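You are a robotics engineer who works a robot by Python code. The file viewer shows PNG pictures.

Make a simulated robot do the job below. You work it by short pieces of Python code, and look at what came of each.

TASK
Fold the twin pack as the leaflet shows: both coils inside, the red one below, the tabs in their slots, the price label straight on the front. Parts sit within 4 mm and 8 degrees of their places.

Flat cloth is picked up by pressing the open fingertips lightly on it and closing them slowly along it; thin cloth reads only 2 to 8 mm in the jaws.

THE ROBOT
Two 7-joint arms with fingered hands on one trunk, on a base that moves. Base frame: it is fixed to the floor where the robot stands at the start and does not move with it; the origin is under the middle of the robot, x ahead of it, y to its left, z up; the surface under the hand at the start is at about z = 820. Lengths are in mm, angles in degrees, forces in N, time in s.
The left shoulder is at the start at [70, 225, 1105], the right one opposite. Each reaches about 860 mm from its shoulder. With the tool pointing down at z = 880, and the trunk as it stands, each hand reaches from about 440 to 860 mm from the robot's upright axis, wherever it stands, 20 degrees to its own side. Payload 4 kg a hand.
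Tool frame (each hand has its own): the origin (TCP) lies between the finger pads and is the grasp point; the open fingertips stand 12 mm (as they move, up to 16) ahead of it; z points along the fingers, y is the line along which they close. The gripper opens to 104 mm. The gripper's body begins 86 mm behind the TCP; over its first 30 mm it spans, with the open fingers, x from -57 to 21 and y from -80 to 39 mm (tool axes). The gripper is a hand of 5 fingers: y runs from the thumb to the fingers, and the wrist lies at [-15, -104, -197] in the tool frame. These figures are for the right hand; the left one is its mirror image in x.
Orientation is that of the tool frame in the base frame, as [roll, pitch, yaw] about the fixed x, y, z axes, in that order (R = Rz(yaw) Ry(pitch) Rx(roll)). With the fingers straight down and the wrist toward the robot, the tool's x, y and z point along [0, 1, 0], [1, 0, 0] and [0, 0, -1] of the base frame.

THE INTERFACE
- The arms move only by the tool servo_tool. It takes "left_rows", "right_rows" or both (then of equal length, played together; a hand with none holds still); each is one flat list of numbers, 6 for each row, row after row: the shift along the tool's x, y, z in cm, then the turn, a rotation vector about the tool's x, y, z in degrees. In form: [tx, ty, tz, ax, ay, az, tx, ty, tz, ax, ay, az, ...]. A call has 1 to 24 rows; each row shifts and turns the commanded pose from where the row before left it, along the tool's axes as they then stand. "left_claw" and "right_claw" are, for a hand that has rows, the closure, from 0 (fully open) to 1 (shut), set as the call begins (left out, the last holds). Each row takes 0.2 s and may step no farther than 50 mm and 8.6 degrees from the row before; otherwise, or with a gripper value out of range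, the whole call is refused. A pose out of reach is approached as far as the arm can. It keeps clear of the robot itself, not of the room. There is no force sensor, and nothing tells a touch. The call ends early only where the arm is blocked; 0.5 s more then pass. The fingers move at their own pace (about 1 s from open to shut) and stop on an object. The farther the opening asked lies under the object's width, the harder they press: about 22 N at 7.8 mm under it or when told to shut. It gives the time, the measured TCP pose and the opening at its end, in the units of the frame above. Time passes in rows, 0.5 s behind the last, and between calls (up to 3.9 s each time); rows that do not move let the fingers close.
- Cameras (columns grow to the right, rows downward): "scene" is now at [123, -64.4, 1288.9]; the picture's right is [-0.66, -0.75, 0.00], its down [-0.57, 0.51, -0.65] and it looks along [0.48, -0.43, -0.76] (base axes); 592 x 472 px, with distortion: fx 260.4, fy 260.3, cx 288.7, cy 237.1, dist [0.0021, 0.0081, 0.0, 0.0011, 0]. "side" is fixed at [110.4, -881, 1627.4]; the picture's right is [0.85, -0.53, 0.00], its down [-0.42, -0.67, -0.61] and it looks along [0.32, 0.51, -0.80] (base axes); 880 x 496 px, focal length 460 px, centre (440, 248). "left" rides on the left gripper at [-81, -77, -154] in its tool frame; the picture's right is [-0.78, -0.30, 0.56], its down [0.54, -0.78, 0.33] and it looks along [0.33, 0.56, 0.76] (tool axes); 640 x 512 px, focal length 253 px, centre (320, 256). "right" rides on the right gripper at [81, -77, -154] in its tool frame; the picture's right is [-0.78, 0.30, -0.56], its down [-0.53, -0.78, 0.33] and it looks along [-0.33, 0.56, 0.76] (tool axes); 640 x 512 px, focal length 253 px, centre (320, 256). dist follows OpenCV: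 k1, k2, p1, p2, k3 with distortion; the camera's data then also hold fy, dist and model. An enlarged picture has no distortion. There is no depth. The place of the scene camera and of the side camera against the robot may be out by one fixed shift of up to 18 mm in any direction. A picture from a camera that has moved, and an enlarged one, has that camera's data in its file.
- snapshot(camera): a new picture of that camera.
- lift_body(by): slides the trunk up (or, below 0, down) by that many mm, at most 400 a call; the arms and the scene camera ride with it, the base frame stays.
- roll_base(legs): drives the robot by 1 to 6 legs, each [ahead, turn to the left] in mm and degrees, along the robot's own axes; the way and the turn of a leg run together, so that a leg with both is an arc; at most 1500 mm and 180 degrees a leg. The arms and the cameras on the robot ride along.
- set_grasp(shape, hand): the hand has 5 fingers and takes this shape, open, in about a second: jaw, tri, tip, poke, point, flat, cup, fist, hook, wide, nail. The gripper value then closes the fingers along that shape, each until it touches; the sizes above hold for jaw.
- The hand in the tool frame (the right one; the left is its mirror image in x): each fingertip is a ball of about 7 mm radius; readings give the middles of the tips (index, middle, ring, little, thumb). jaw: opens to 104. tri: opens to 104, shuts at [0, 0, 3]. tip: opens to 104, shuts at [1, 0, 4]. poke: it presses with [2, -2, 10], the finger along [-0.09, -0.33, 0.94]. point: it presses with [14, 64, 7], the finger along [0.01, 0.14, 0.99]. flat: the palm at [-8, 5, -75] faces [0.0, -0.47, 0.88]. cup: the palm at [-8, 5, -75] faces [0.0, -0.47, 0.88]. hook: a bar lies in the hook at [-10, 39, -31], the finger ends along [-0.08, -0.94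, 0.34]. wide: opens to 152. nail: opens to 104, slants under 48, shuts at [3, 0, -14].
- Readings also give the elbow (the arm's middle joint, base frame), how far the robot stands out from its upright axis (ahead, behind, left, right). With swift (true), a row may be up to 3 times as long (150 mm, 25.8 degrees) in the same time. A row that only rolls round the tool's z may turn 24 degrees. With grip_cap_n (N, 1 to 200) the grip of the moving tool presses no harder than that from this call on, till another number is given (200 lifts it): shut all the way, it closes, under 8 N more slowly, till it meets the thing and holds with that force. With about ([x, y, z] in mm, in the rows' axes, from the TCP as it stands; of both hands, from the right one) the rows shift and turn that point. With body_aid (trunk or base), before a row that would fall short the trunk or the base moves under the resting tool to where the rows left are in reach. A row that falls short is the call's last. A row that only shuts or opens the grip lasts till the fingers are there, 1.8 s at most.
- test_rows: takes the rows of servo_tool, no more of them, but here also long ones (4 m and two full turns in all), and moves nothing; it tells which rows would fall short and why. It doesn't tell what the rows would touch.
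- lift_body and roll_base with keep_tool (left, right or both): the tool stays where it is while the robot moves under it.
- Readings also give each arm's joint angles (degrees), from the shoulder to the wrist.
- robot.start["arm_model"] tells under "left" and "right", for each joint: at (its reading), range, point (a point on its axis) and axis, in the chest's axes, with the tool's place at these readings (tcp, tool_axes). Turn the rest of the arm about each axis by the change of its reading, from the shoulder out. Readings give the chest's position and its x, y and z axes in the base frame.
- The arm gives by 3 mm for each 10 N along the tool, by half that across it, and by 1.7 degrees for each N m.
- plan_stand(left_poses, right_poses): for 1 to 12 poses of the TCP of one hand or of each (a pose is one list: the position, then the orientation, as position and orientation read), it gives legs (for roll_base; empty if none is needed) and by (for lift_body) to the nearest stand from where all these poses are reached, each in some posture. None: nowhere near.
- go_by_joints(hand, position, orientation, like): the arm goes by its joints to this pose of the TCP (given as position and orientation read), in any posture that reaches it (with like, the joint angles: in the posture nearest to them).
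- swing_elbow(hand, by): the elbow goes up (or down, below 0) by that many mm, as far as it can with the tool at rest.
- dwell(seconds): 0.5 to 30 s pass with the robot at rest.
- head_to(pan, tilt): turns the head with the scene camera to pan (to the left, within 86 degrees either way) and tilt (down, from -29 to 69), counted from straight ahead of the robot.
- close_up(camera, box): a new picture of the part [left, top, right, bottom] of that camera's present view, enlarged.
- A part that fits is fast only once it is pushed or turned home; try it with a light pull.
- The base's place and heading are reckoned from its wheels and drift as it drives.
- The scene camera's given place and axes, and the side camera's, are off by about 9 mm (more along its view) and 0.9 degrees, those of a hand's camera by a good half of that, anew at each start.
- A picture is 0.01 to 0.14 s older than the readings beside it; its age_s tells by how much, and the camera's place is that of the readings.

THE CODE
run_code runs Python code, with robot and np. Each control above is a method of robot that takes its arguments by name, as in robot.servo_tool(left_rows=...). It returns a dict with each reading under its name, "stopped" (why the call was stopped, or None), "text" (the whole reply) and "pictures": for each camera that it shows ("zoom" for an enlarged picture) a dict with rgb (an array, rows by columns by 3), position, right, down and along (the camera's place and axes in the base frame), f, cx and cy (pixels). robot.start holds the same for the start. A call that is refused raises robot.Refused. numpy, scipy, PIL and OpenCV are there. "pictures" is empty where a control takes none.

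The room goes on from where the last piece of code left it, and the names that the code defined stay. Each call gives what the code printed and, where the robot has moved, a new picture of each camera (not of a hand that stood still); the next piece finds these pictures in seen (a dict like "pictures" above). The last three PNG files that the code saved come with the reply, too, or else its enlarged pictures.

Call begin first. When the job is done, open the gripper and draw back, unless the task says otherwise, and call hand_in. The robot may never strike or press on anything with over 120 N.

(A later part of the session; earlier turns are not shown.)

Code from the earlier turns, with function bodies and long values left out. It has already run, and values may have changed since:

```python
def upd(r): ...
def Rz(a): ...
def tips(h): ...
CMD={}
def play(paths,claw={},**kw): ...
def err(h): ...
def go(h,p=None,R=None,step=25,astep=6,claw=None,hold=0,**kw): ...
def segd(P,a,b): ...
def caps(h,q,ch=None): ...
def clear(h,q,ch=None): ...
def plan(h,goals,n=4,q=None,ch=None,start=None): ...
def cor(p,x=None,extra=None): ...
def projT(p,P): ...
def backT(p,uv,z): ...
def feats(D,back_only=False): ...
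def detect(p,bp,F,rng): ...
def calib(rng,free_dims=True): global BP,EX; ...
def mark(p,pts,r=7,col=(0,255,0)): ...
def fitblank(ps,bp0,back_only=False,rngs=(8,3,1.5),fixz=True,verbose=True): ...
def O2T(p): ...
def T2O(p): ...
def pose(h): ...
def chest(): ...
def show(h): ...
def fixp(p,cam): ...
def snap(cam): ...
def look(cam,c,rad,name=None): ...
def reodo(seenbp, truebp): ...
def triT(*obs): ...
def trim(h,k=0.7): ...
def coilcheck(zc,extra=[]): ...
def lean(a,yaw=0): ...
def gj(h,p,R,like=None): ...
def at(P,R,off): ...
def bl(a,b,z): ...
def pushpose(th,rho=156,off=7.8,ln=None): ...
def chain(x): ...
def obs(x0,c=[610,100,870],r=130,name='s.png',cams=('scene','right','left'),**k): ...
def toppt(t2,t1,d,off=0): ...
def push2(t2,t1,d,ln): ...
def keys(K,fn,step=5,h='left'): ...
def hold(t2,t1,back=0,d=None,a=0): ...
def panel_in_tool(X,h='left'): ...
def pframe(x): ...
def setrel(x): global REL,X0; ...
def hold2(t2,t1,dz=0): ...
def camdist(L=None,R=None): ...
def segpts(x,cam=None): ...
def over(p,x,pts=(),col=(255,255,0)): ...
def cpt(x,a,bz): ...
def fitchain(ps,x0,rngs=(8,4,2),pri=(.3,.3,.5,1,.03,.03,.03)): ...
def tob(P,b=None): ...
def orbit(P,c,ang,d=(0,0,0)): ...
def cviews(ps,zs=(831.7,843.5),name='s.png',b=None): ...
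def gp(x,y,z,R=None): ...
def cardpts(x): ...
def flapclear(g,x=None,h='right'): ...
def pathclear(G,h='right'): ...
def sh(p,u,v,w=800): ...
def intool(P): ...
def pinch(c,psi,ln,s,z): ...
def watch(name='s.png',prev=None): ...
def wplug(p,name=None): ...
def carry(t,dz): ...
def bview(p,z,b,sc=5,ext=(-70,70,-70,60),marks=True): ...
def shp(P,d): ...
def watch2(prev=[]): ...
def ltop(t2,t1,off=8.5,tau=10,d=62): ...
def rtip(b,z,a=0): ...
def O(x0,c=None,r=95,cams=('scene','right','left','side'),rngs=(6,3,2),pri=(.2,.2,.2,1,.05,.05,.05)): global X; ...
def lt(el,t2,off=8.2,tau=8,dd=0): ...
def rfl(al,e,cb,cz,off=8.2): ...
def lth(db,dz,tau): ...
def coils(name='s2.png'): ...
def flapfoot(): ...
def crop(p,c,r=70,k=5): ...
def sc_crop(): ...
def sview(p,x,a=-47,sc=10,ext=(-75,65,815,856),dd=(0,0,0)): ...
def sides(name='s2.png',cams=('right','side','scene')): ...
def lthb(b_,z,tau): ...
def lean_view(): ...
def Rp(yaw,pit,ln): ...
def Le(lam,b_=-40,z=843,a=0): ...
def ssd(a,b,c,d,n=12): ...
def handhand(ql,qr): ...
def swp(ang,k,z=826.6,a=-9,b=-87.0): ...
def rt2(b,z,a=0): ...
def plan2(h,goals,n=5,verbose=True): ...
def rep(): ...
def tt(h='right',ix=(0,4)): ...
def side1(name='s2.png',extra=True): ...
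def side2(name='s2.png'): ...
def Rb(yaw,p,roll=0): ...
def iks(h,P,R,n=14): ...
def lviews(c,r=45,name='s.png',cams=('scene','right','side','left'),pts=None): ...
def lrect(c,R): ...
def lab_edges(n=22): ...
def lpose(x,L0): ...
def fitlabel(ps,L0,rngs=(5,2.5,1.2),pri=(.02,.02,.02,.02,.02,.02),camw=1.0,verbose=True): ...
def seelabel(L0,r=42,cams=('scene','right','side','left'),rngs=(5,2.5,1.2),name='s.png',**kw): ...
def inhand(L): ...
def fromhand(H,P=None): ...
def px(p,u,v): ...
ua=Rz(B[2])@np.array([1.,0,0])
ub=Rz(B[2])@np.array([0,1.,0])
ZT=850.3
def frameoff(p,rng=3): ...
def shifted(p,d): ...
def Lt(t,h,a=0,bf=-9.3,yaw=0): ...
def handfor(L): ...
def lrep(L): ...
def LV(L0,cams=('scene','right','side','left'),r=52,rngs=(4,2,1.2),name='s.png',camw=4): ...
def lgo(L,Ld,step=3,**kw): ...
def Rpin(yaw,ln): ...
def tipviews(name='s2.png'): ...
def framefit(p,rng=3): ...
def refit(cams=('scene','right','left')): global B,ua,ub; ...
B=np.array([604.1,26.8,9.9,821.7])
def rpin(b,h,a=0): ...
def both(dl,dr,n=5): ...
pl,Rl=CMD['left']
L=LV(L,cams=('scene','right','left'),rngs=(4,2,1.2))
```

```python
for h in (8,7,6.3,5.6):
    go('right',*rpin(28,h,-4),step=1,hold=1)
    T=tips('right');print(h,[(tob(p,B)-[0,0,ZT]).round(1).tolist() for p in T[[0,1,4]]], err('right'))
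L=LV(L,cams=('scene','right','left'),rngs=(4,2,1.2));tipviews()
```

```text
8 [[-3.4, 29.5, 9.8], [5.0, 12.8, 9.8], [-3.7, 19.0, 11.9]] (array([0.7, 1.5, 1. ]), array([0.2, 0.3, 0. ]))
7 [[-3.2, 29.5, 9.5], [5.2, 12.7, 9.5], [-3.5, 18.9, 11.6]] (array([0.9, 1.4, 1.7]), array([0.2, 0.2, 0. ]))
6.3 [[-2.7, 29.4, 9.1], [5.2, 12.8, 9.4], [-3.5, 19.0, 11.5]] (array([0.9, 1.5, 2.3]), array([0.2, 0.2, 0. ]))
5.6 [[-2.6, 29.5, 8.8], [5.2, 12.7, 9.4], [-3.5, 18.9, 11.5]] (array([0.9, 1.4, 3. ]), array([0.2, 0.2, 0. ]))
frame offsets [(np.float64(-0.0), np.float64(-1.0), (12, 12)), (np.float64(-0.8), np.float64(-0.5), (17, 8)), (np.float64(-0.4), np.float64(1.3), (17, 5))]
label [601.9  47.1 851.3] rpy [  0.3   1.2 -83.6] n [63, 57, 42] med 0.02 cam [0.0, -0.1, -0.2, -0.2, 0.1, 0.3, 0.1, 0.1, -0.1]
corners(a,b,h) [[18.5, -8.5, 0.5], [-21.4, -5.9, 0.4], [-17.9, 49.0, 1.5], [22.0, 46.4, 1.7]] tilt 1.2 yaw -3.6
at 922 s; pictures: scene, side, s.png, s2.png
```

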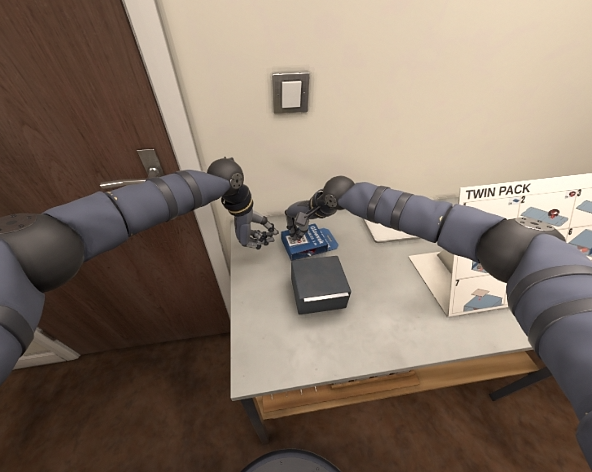

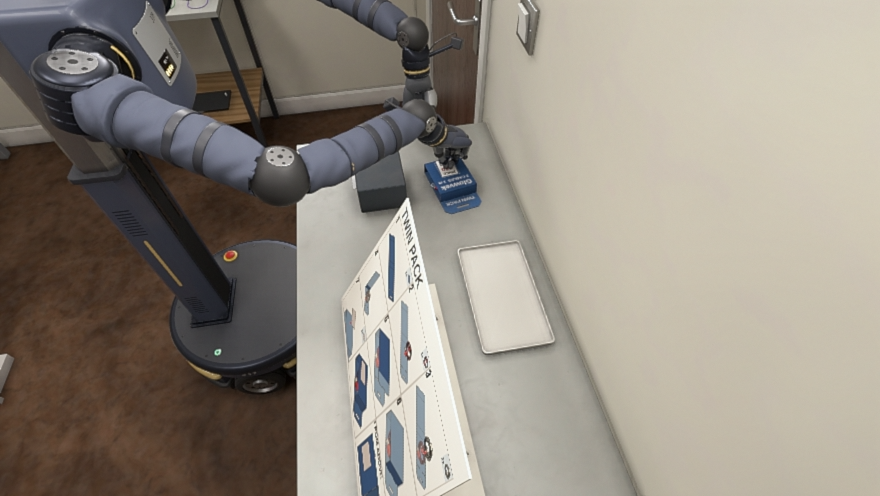

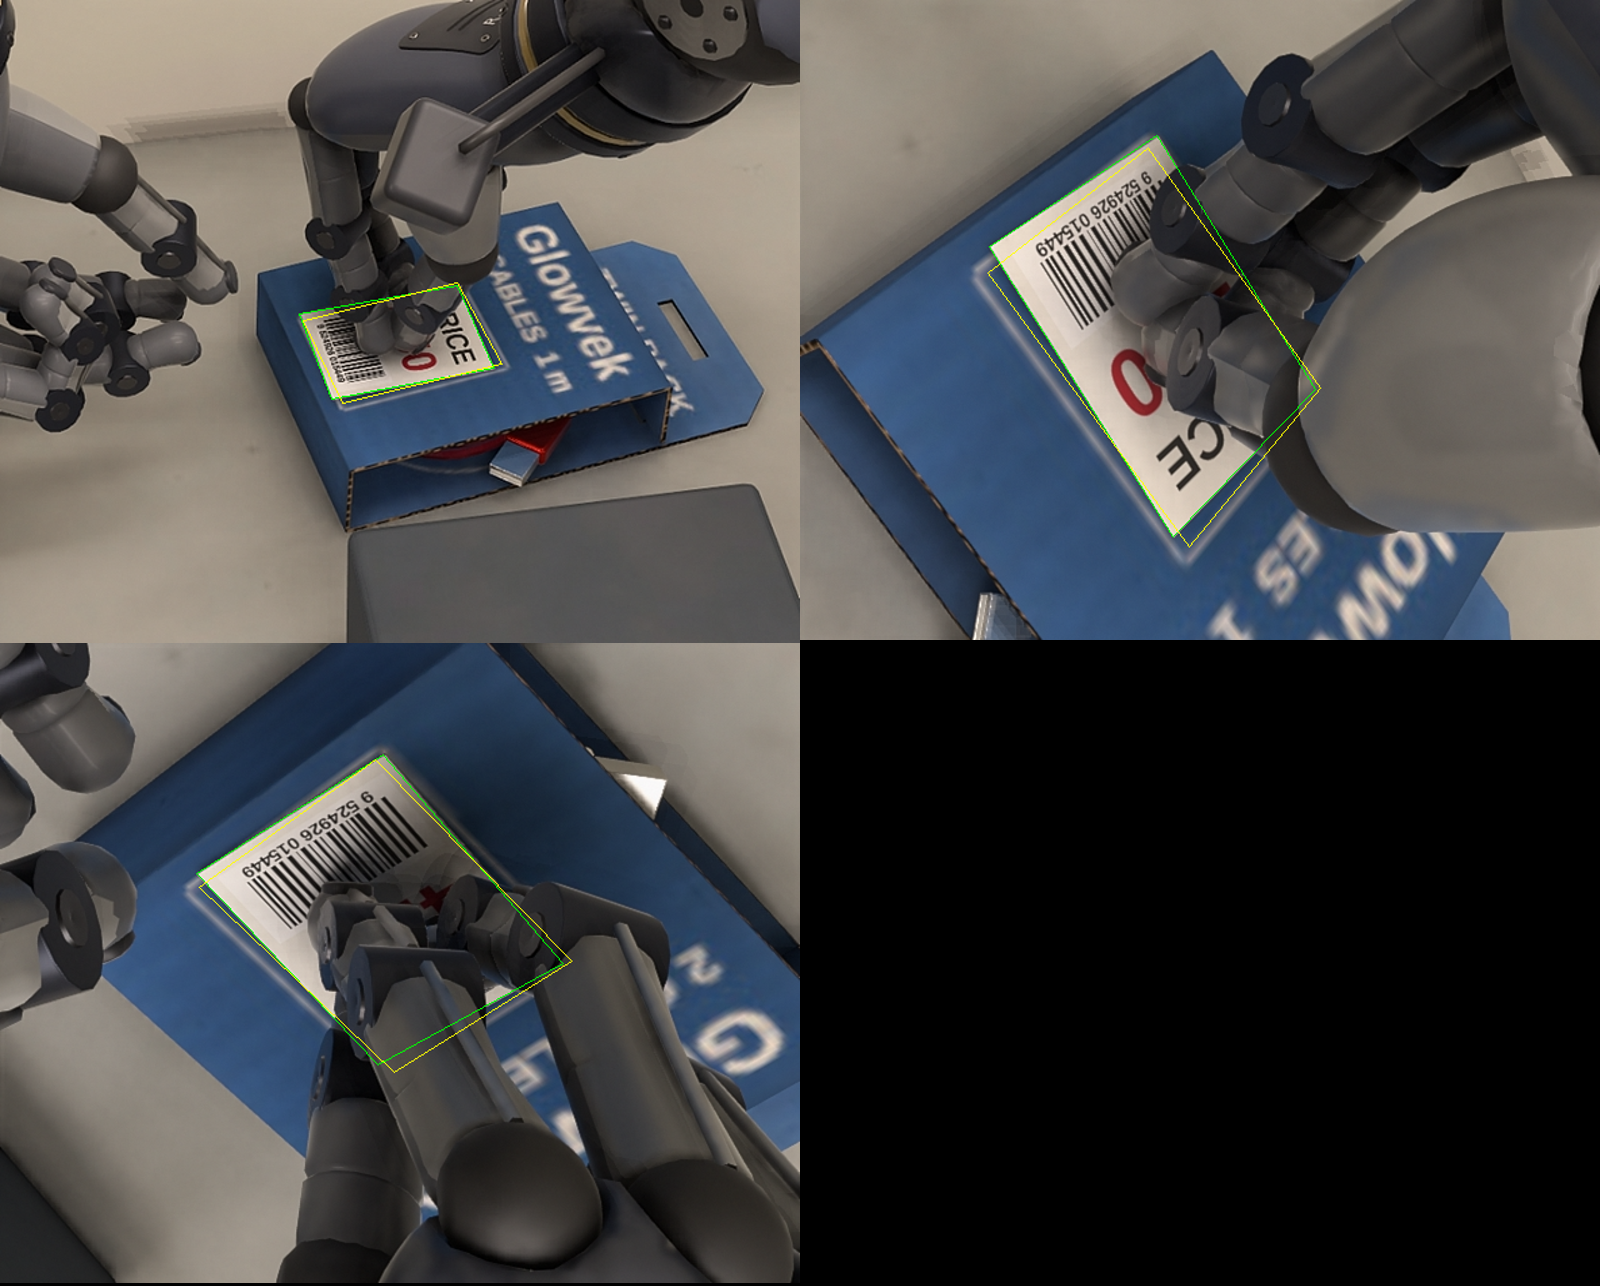

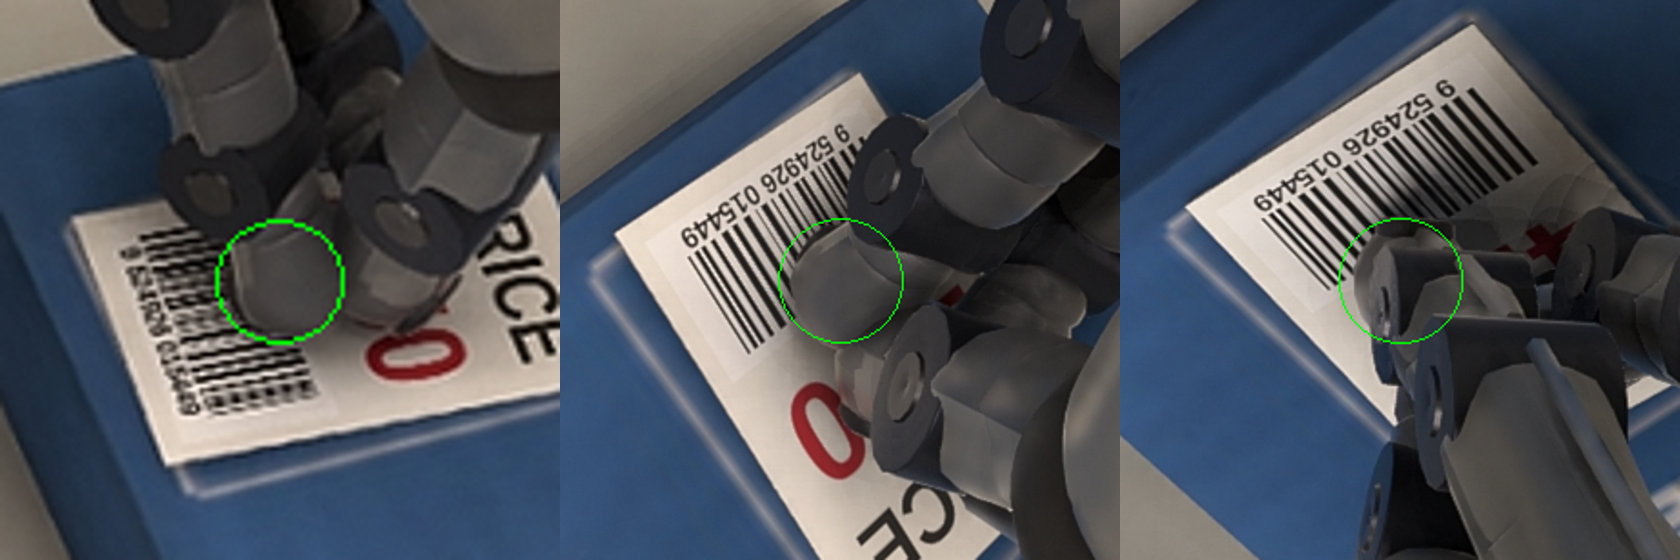

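```python
go('right',*rpin(28,6.5,-4),step=1)
p0,R0=CMD['right'];c=bl(0.4,20,ZT)
path=[]
for i in range(1,7):
    f=i/6;Q=Rz(3.5*f);path.append((c+Q@(p0-c)+f*(-0.4*ua-2.3*ub),Q@R0))
play({'right':path})
T=tips('right');print([(tob(p,B)-[0,0,ZT]).round(1).tolist() for p in T[[0,1,4]]], err('right'))
refit()
L=LV(L,cams=('scene','right','left'),rngs=(4,2,1.2))
```

```text
[[-3.3, 26.8, 10.1], [5.7, 10.8, 10.4], [-3.3, 16.5, 12.4]] (array([1.3, 1.6, 3. ]), array([ 0.5, -0.2, -0.3]))
[([-0.1, -1.0, -0.0], 29), ([-1.3, 1.1, -0.2], 30), ([-0.5, 1.2, 0.1], 29)]
B [604.4  27.4  10.  821.7]
frame offsets [(np.float64(0.6), np.float64(-1.4), (11, 12)), (np.float64(-0.7), np.float64(0.7), (15, 8)), (np.float64(0.1), np.float64(3.7), (17, 5))]
label [601.7  46.4 851.1] rpy [  0.3   1.3 -83.5] n [63, 57, 43] med 0.02 cam [-0.1, 0.8, -0.3, -0.2, 0.7, -0.4, 0.3, -1.4, 0.7]
corners(a,b,h) [[18.9, -9.5, 0.2], [-21.0, -7.0, 0.0], [-17.6, 47.8, 1.3], [22.3, 45.4, 1.5]] tilt 1.3 yaw -3.6
at 924 s; pictures: scene, right, side, s.png
```

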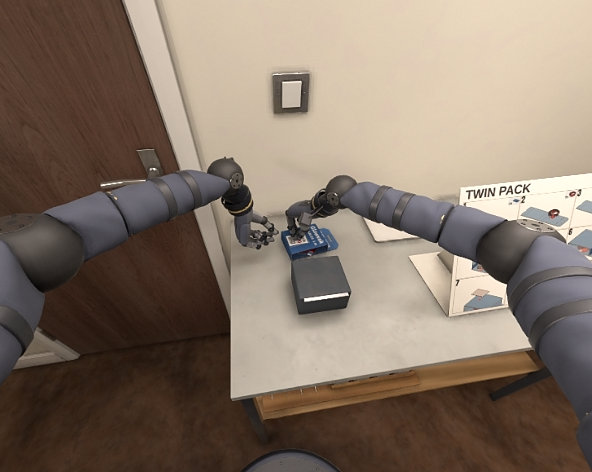

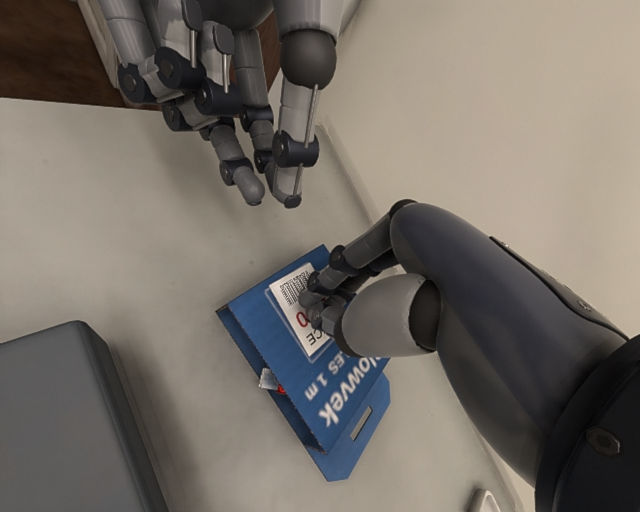

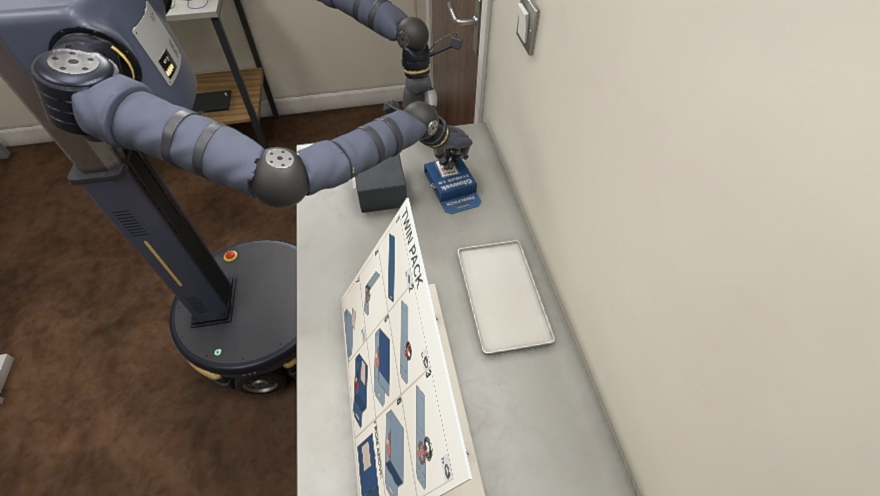

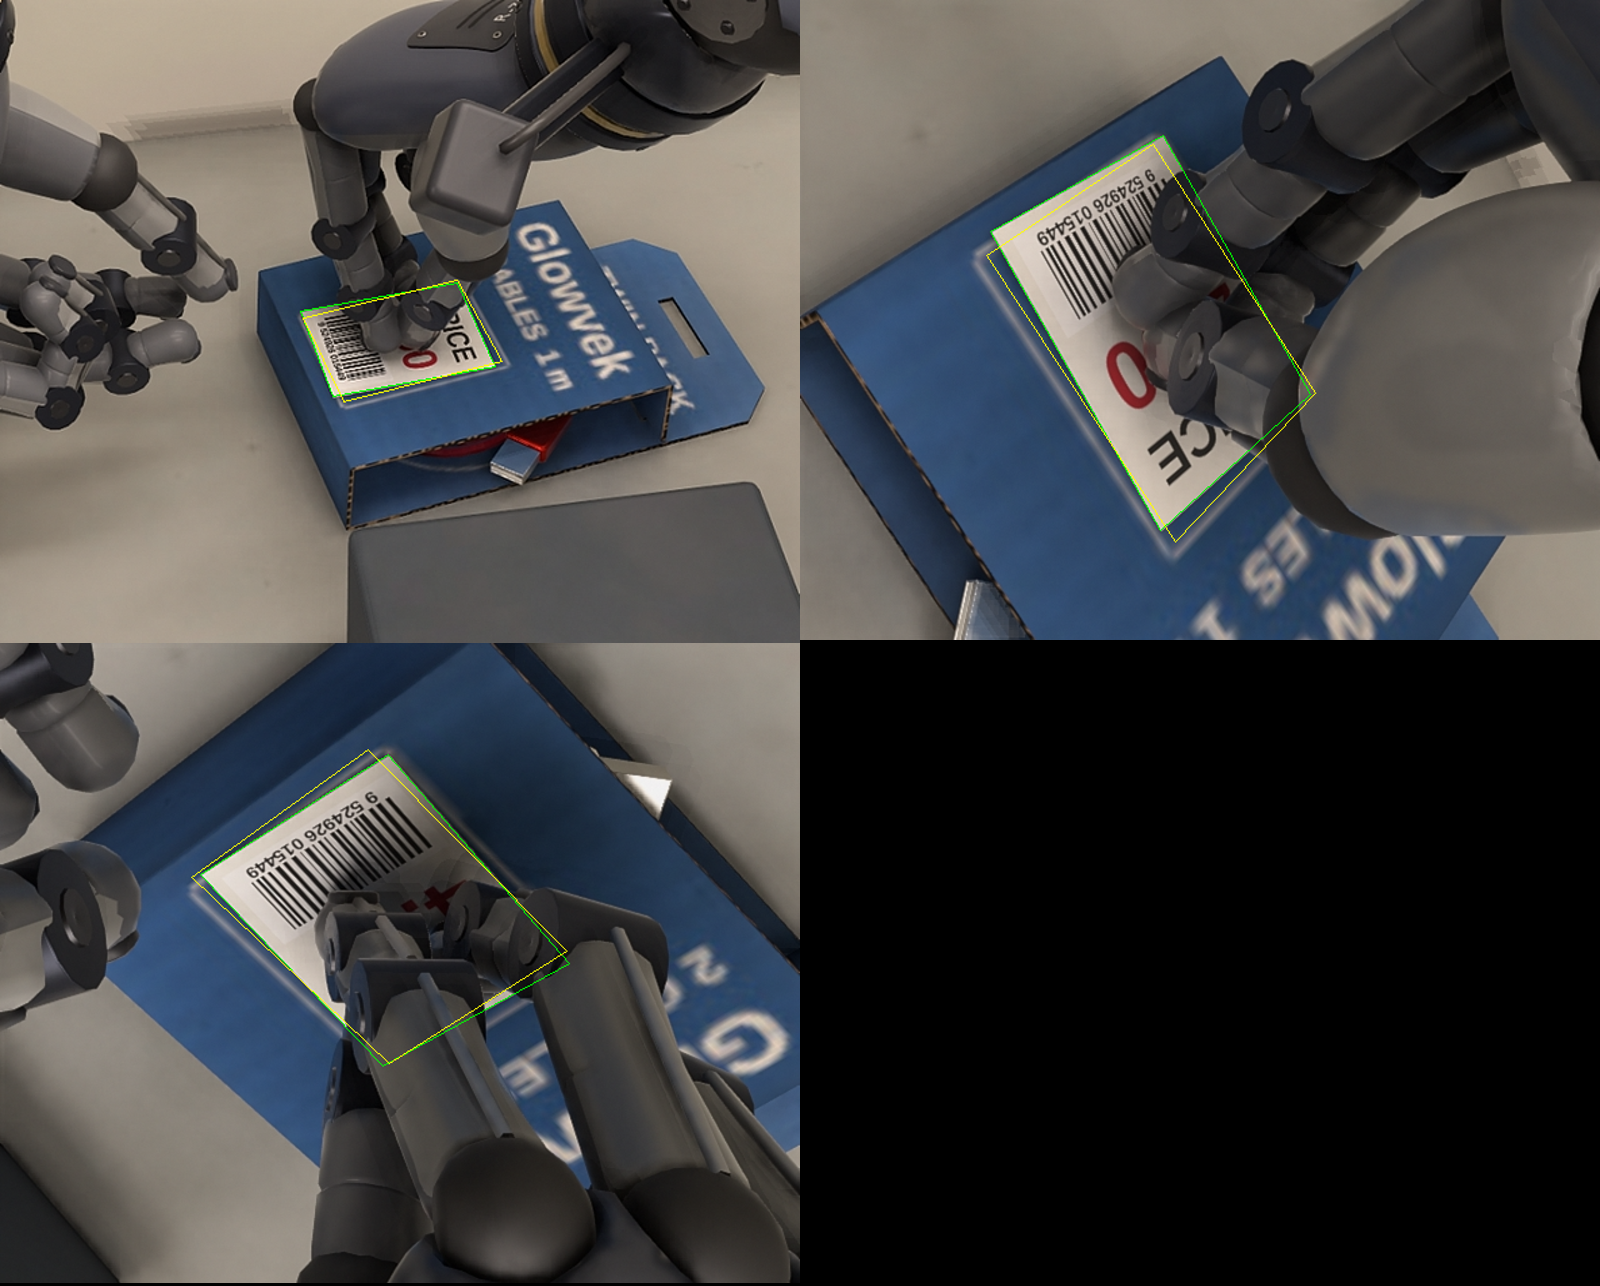

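```python
def rr(tag=''):
    T=tips('right');print(tag,[(tob(p,B)-[0,0,ZT]).round(1).tolist() for p in T[[0,1,4]]], err('right'))
go('right',*rpin(28,11,-4),step=2)
for h in (7.5,6.5,5.5,4.5):
    go('right',*rpin(28,h,-4),step=1,hold=1);rr(h)
p0,R0=CMD['right'];c=bl(0.4,20,ZT)
path=[]
for i in range(1,7):
    f=i/6;Q=Rz(3.5*f);path.append((c+Q@(p0-c)+f*(-0.4*ua-2.3*ub),Q@R0))
play({'right':path});rr()
refit()
L=LV(L,cams=('scene','right','left'),rngs=(4,2,1.2));tipviews()
```

```text
7.5 [[-2.6, 28.7, 10.3], [5.5, 12.2, 10.7], [-3.2, 18.5, 12.7]] (array([1.3, 1. , 2.3]), array([ 0.1,  0.1, -0.2]))
6.5 [[-4.3, 29.6, 9.7], [3.8, 13.1, 10.1], [-4.9, 19.3, 12.1]] (array([-0.5,  1.6,  2.7]), array([ 0.1, -0. , -0.2]))
5.5 [[-3.8, 29.7, 9.6], [4.3, 13.2, 10.0], [-4.4, 19.4, 12.0]] (array([-0. ,  1.8,  3.6]), array([ 0.1, -0. , -0.2]))
4.5 [[-2.5, 28.3, 8.8], [5.6, 11.8, 9.2], [-3.1, 18.1, 11.2]] (array([1.5, 0.6, 3.8]), array([ 0.2, -0.1, -0.2]))
 [[-3.8, 26.6, 8.4], [5.3, 10.6, 8.8], [-3.8, 16.3, 10.8]] (array([0.9, 1.4, 3.4]), array([ 0.4, -0.5, -0.2]))
[([0.7, -1.4, -0.1], 29), ([-0.0, -0.0, -0.2], 30), ([0.8, 1.1, -0.1], 25)]
B [604.9  27.4   9.9 821.7]
frame offsets [(np.float64(0.2), np.float64(-1.3), (12, 13)), (np.float64(-0.5), np.float64(0.1), (16, 9)), (np.float64(0.3), np.float64(1.2), (14, 5))]
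label [601.5  47.4 851.4] rpy [  0.5   0.  -83.4] n [62, 56, 43] med 0.03 cam [-0.1, -0.1, -0.1, -0.3, 0.2, 0.5, 0.4, -0.1, -0.4]
corners(a,b,h) [[18.4, -8.4, 1.2], [-21.5, -6.0, 0.9], [-18.3, 48.9, 0.9], [21.6, 46.5, 1.2]] tilt 0.0 yaw -3.4
at 929 s; pictures: scene, side, s.png, s2.png
```

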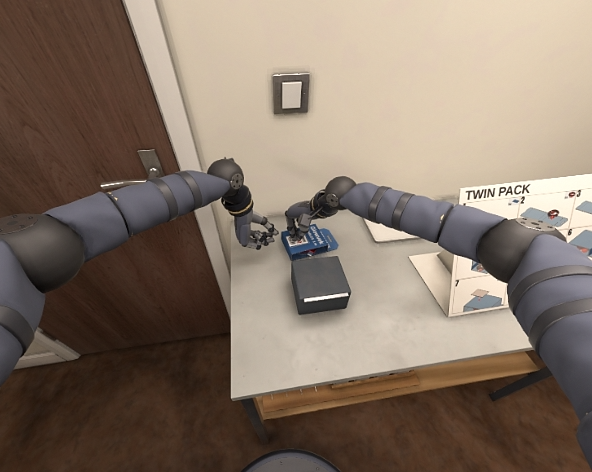

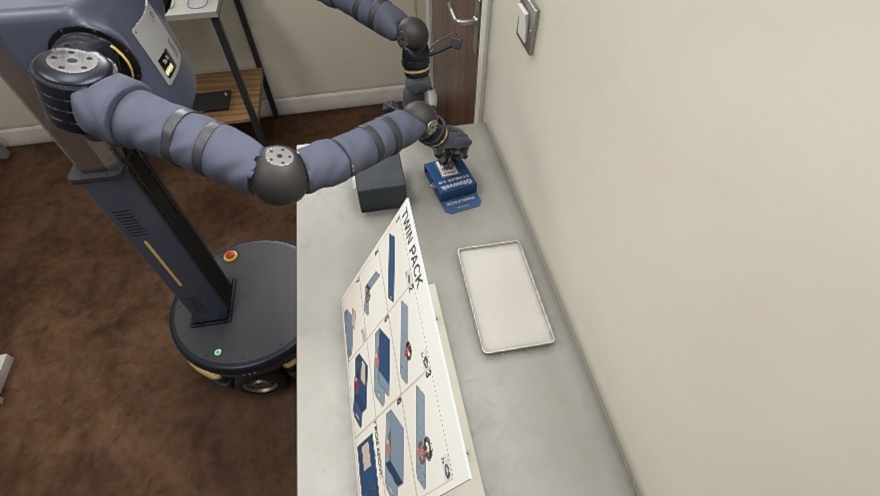

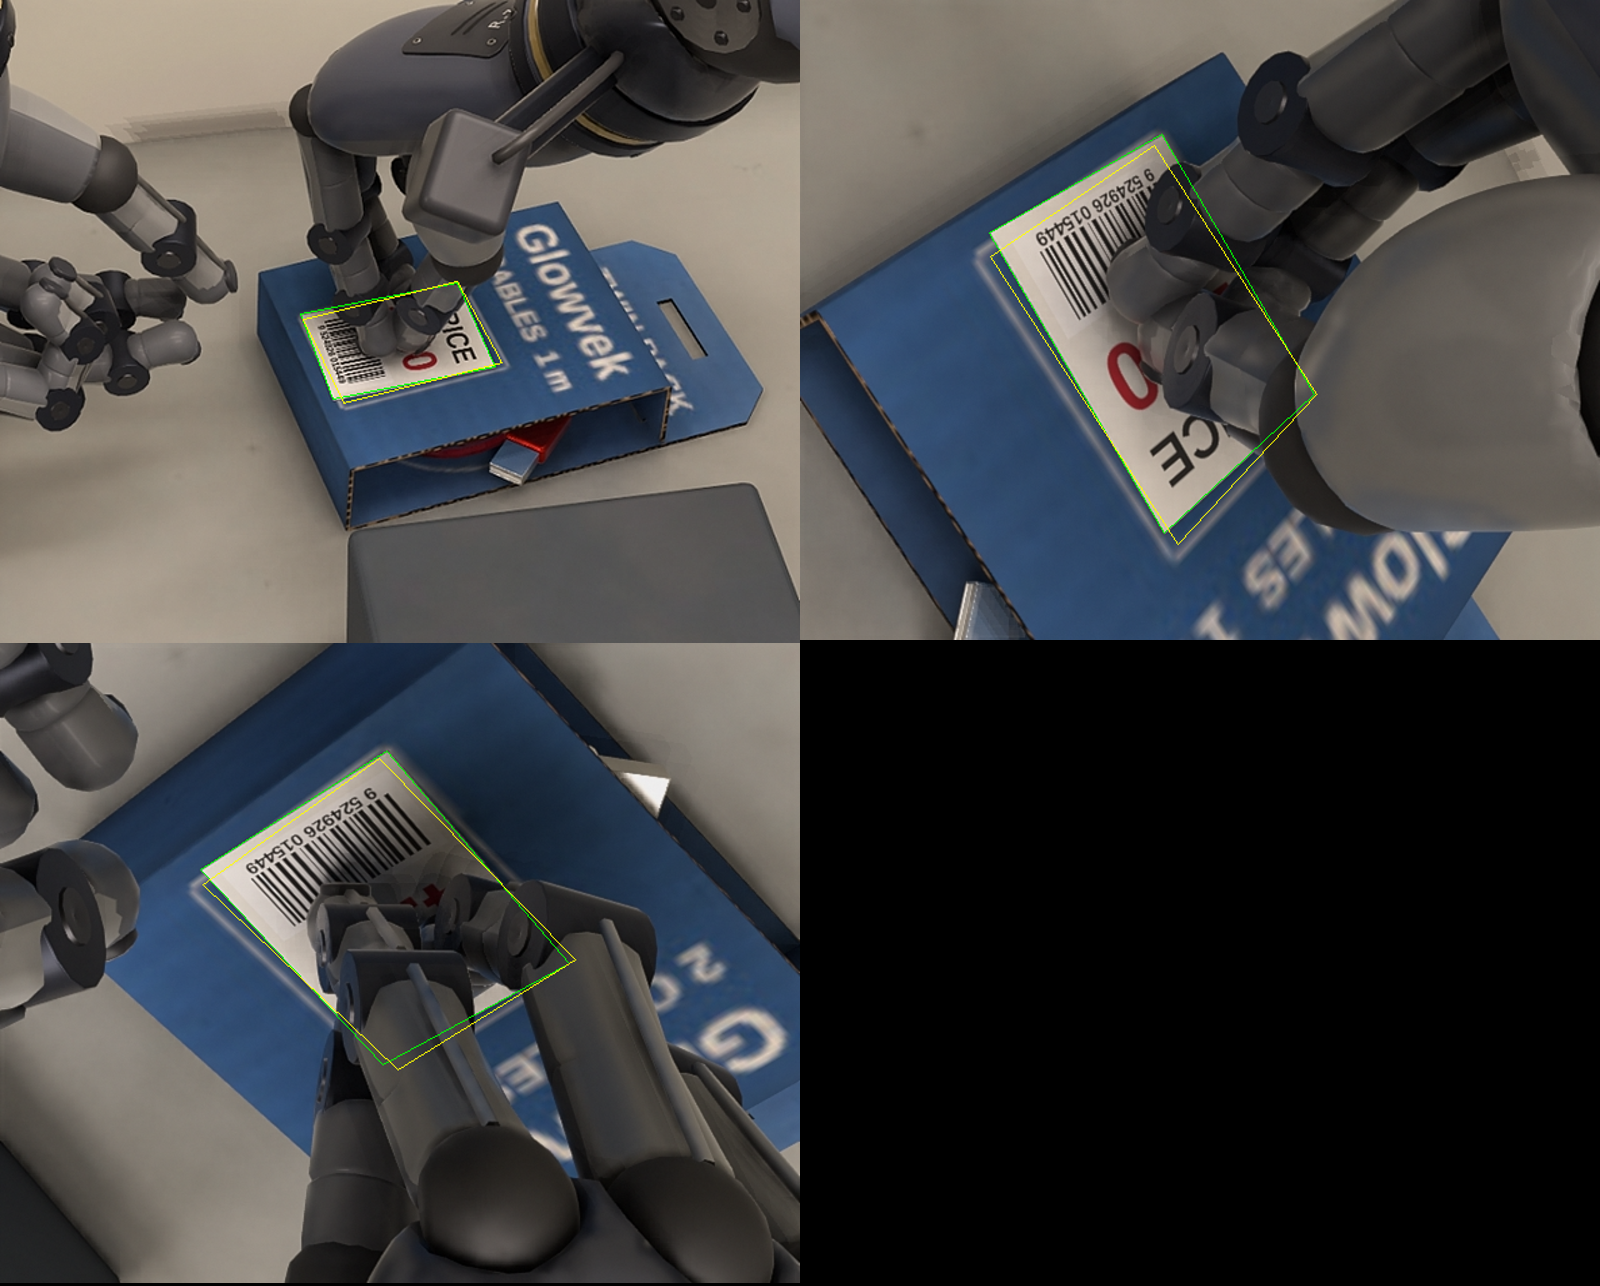

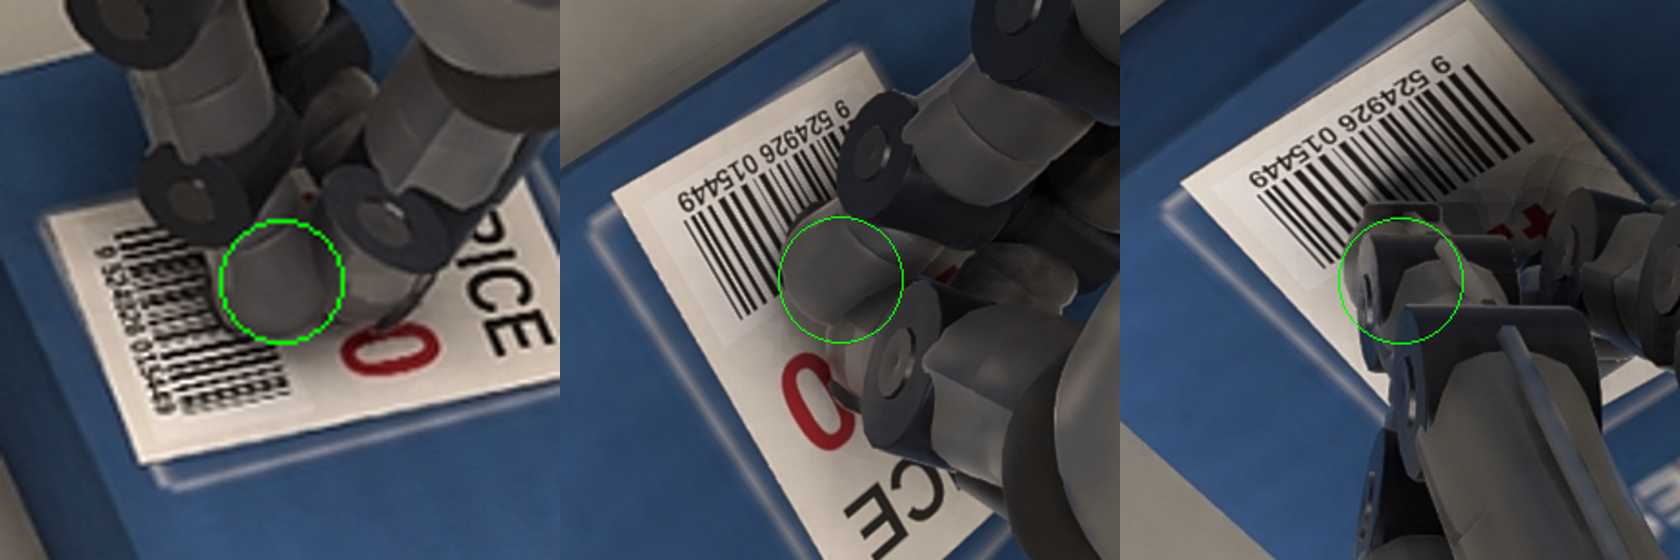

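```python
go('right',*rpin(28,11,-4),step=2)
go('right',*rpin(28,6,-4),step=2,hold=1);rr()
for h in (4,2.5,1.2):
    go('right',*rpin(28,h,-4),step=1,hold=2);rr(h)
upd(robot.dwell(seconds=1.5));rr()
refit()
L=LV(L,cams=('scene','right','left'),rngs=(4,2,1.2));tipviews()
```

```text
[[-3.2, 28.4, 8.8], [4.9, 11.9, 9.1], [-3.8, 18.1, 11.1]] (array([0.8, 0.6, 2.2]), array([ 0.4,  0. , -0. ]))
4 [[-3.2, 28.6, 8.5], [5.0, 12.1, 8.9], [-3.7, 18.3, 10.9]] (array([0.8, 0.8, 4. ]), array([ 0.4, -0.2, -0. ]))
2.5 [[-3.1, 28.6, 8.6], [5.0, 12.1, 8.9], [-3.7, 18.2, 10.9]] (array([0.8, 0.7, 5.5]), array([ 0.6, -0.2, -0.1]))
1.2 [[-3.1, 28.7, 8.4], [5.1, 12.2, 8.8], [-3.6, 18.4, 10.8]] (array([0.9, 0.8, 6.7]), array([ 0.5, -0.3, -0. ]))
 [[-3.0, 28.8, 8.4], [5.2, 12.3, 8.8], [-3.5, 18.5, 10.8]] (array([0.9, 1. , 6.7]), array([ 0.5, -0.3, -0. ]))
[([0.2, -1.3, -0.1], 27), ([-0.6, -1.5, -0.2], 28), ([0.4, 0.8, -0.0], 23)]
B [605.   26.7   9.8 821.7]
frame offsets [(np.float64(0.3), np.float64(-0.6), (11, 13)), (np.float64(-0.6), np.float64(-0.8), (16, 8)), (np.float64(0.4), np.float64(1.5), (14, 5))]
label [602.   46.4 850.4] rpy [  0.6  -0.2 -83.6] n [64, 56, 42] med 0.02 cam [0.1, 0.1, 0.1, 0.1, 0.0, -0.1, -0.2, -0.1, 0.0]
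corners(a,b,h) [[18.7, -8.8, 0.4], [-21.2, -6.4, -0.0], [-17.9, 48.5, -0.2], [22.0, 46.1, 0.2]] tilt -0.2 yaw -3.4
at 935 s; pictures: scene, right, side, s.png, s2.png
```

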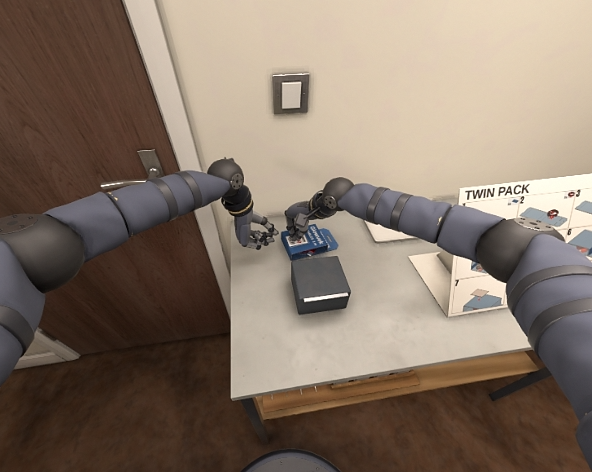

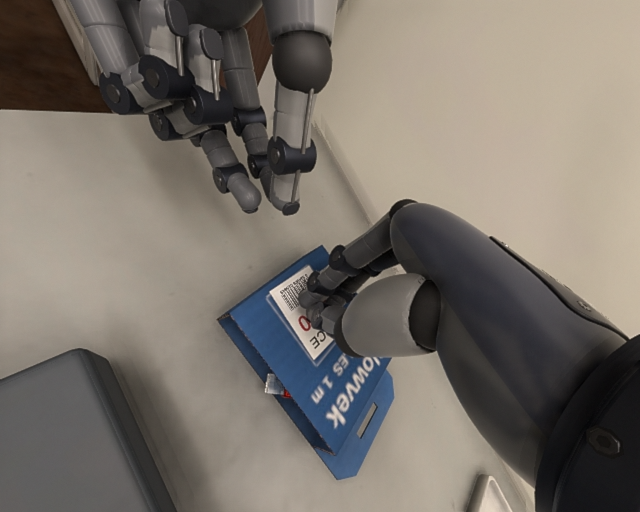

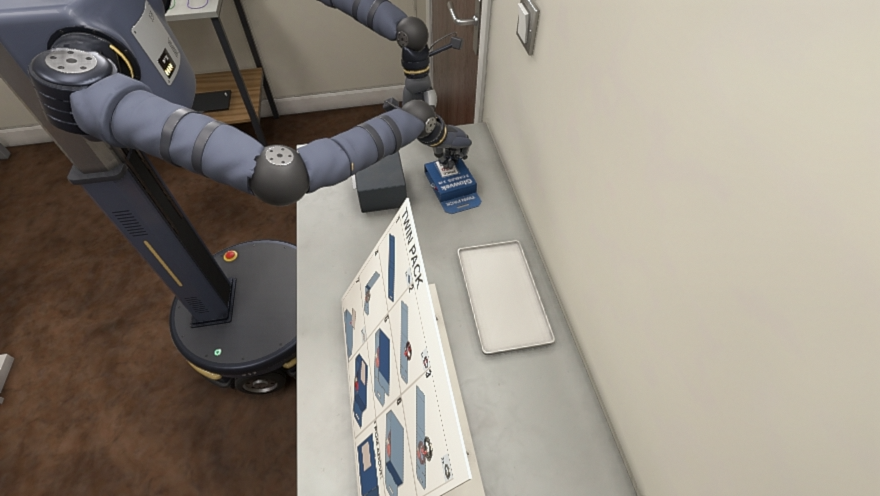

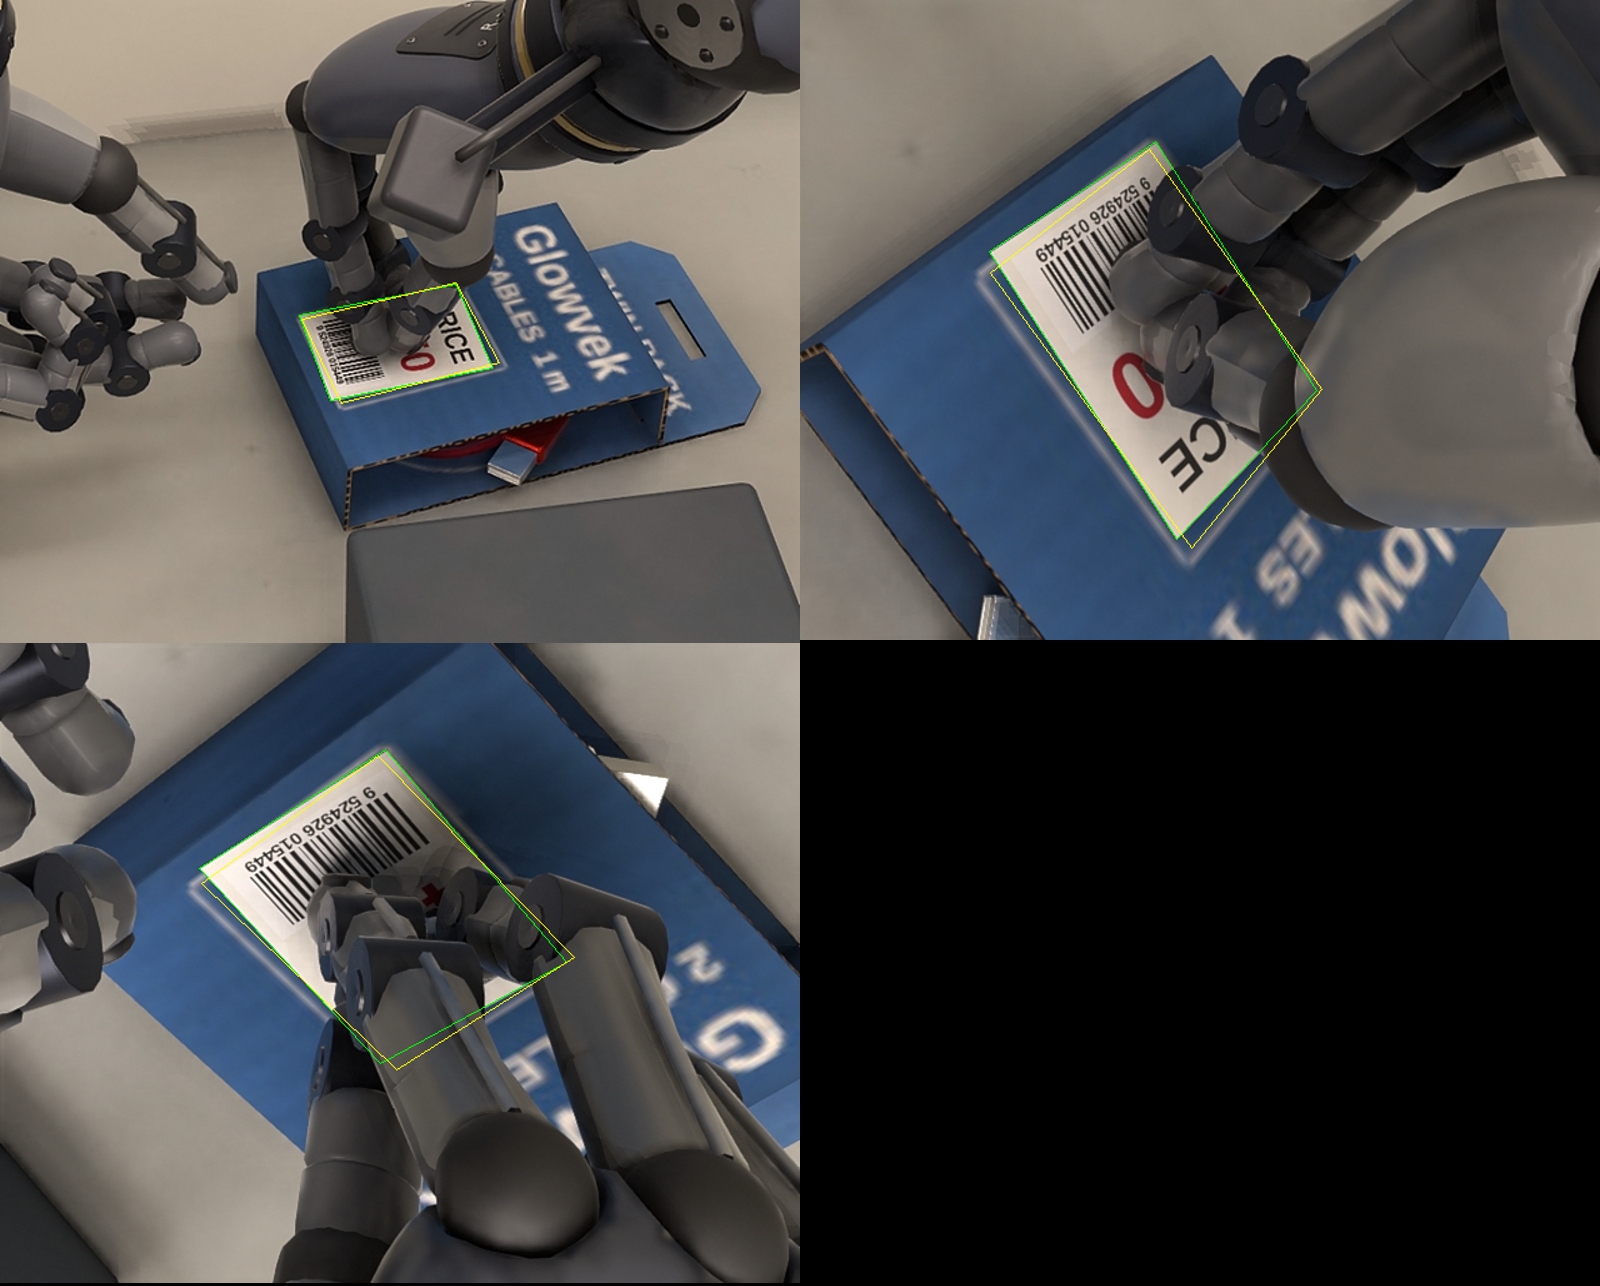

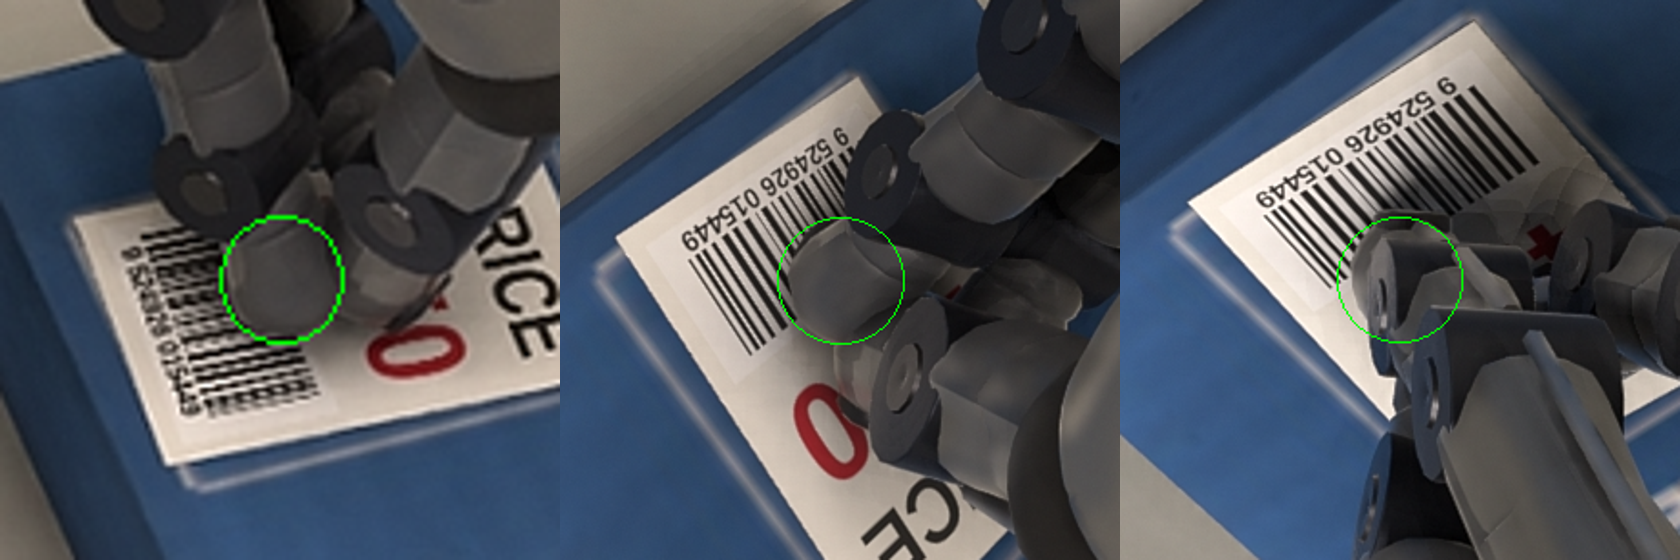

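```python
go('right',*rpin(28,15,-4),step=3)
for a,b in ((-13,41),(7,41),(6,15),(-14,15)):
    go('right',*rpin(b,15,a),step=8)
    go('right',*rpin(b,8,a),step=3)
    go('right',*rpin(b,3.5,a),step=1.5,hold=4);rr((a,b))
    go('right',*rpin(b,15,a),step=3)
go('right',*rpin(-10,40,0),step=10)
refit()
L=LV(L,cams=('scene','right','left'),rngs=(4,2,1.2))
```

```text
(-13, 41) [[-11.5, 42.7, 9.0], [-3.3, 26.2, 9.3], [-12.0, 32.4, 11.3]] (array([1.3, 1.9, 4.9]), array([ 0.5, -0.2, -0. ]))
(7, 41) [[8.9, 41.6, 9.2], [17.1, 25.1, 9.6], [8.3, 31.3, 11.6]] (array([1.8, 0.9, 5.2]), array([ 0.4, -0.2, -0. ]))
(6, 15) [[7.0, 16.5, 8.3], [15.1, 0.0, 8.6], [6.4, 6.2, 10.6]] (array([0.7, 1.7, 4.2]), array([ 0.5, -0.1, -0.1]))
(-14, 15) [[-12.4, 16.5, 8.9], [-4.6, -0.1, 8.8], [-13.3, 6.1, 10.8]] (array([1.1, 1.6, 4.4]), array([ 0.5, -0.2, -0.1]))
[([0.4, -0.4, 0.0], 37), ([-0.3, 0.3, -0.0], 48), ([0.4, 2.3, -0.0], 49)]
B [605.   27.5   9.8 821.7]
frame offsets [(np.float64(0.3), np.float64(-1.1), (17, 13)), (np.float64(-0.4), np.float64(-0.4), (25, 15)), (np.float64(0.2), np.float64(1.6), (25, 15))]
label [601.7  47.3 851.3] rpy [  0.2   0.4 -83.6] n [88, 88, 88] med 0.03 cam [-0.1, 0.0, -0.2, -0.2, 0.0, 0.6, 0.3, -0.1, -0.4]
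corners(a,b,h) [[18.4, -8.6, 0.9], [-21.5, -6.2, 0.8], [-18.3, 48.7, 1.1], [21.7, 46.3, 1.3]] tilt 0.4 yaw -3.4
at 956 s; pictures: scene, right, side, s.png
```

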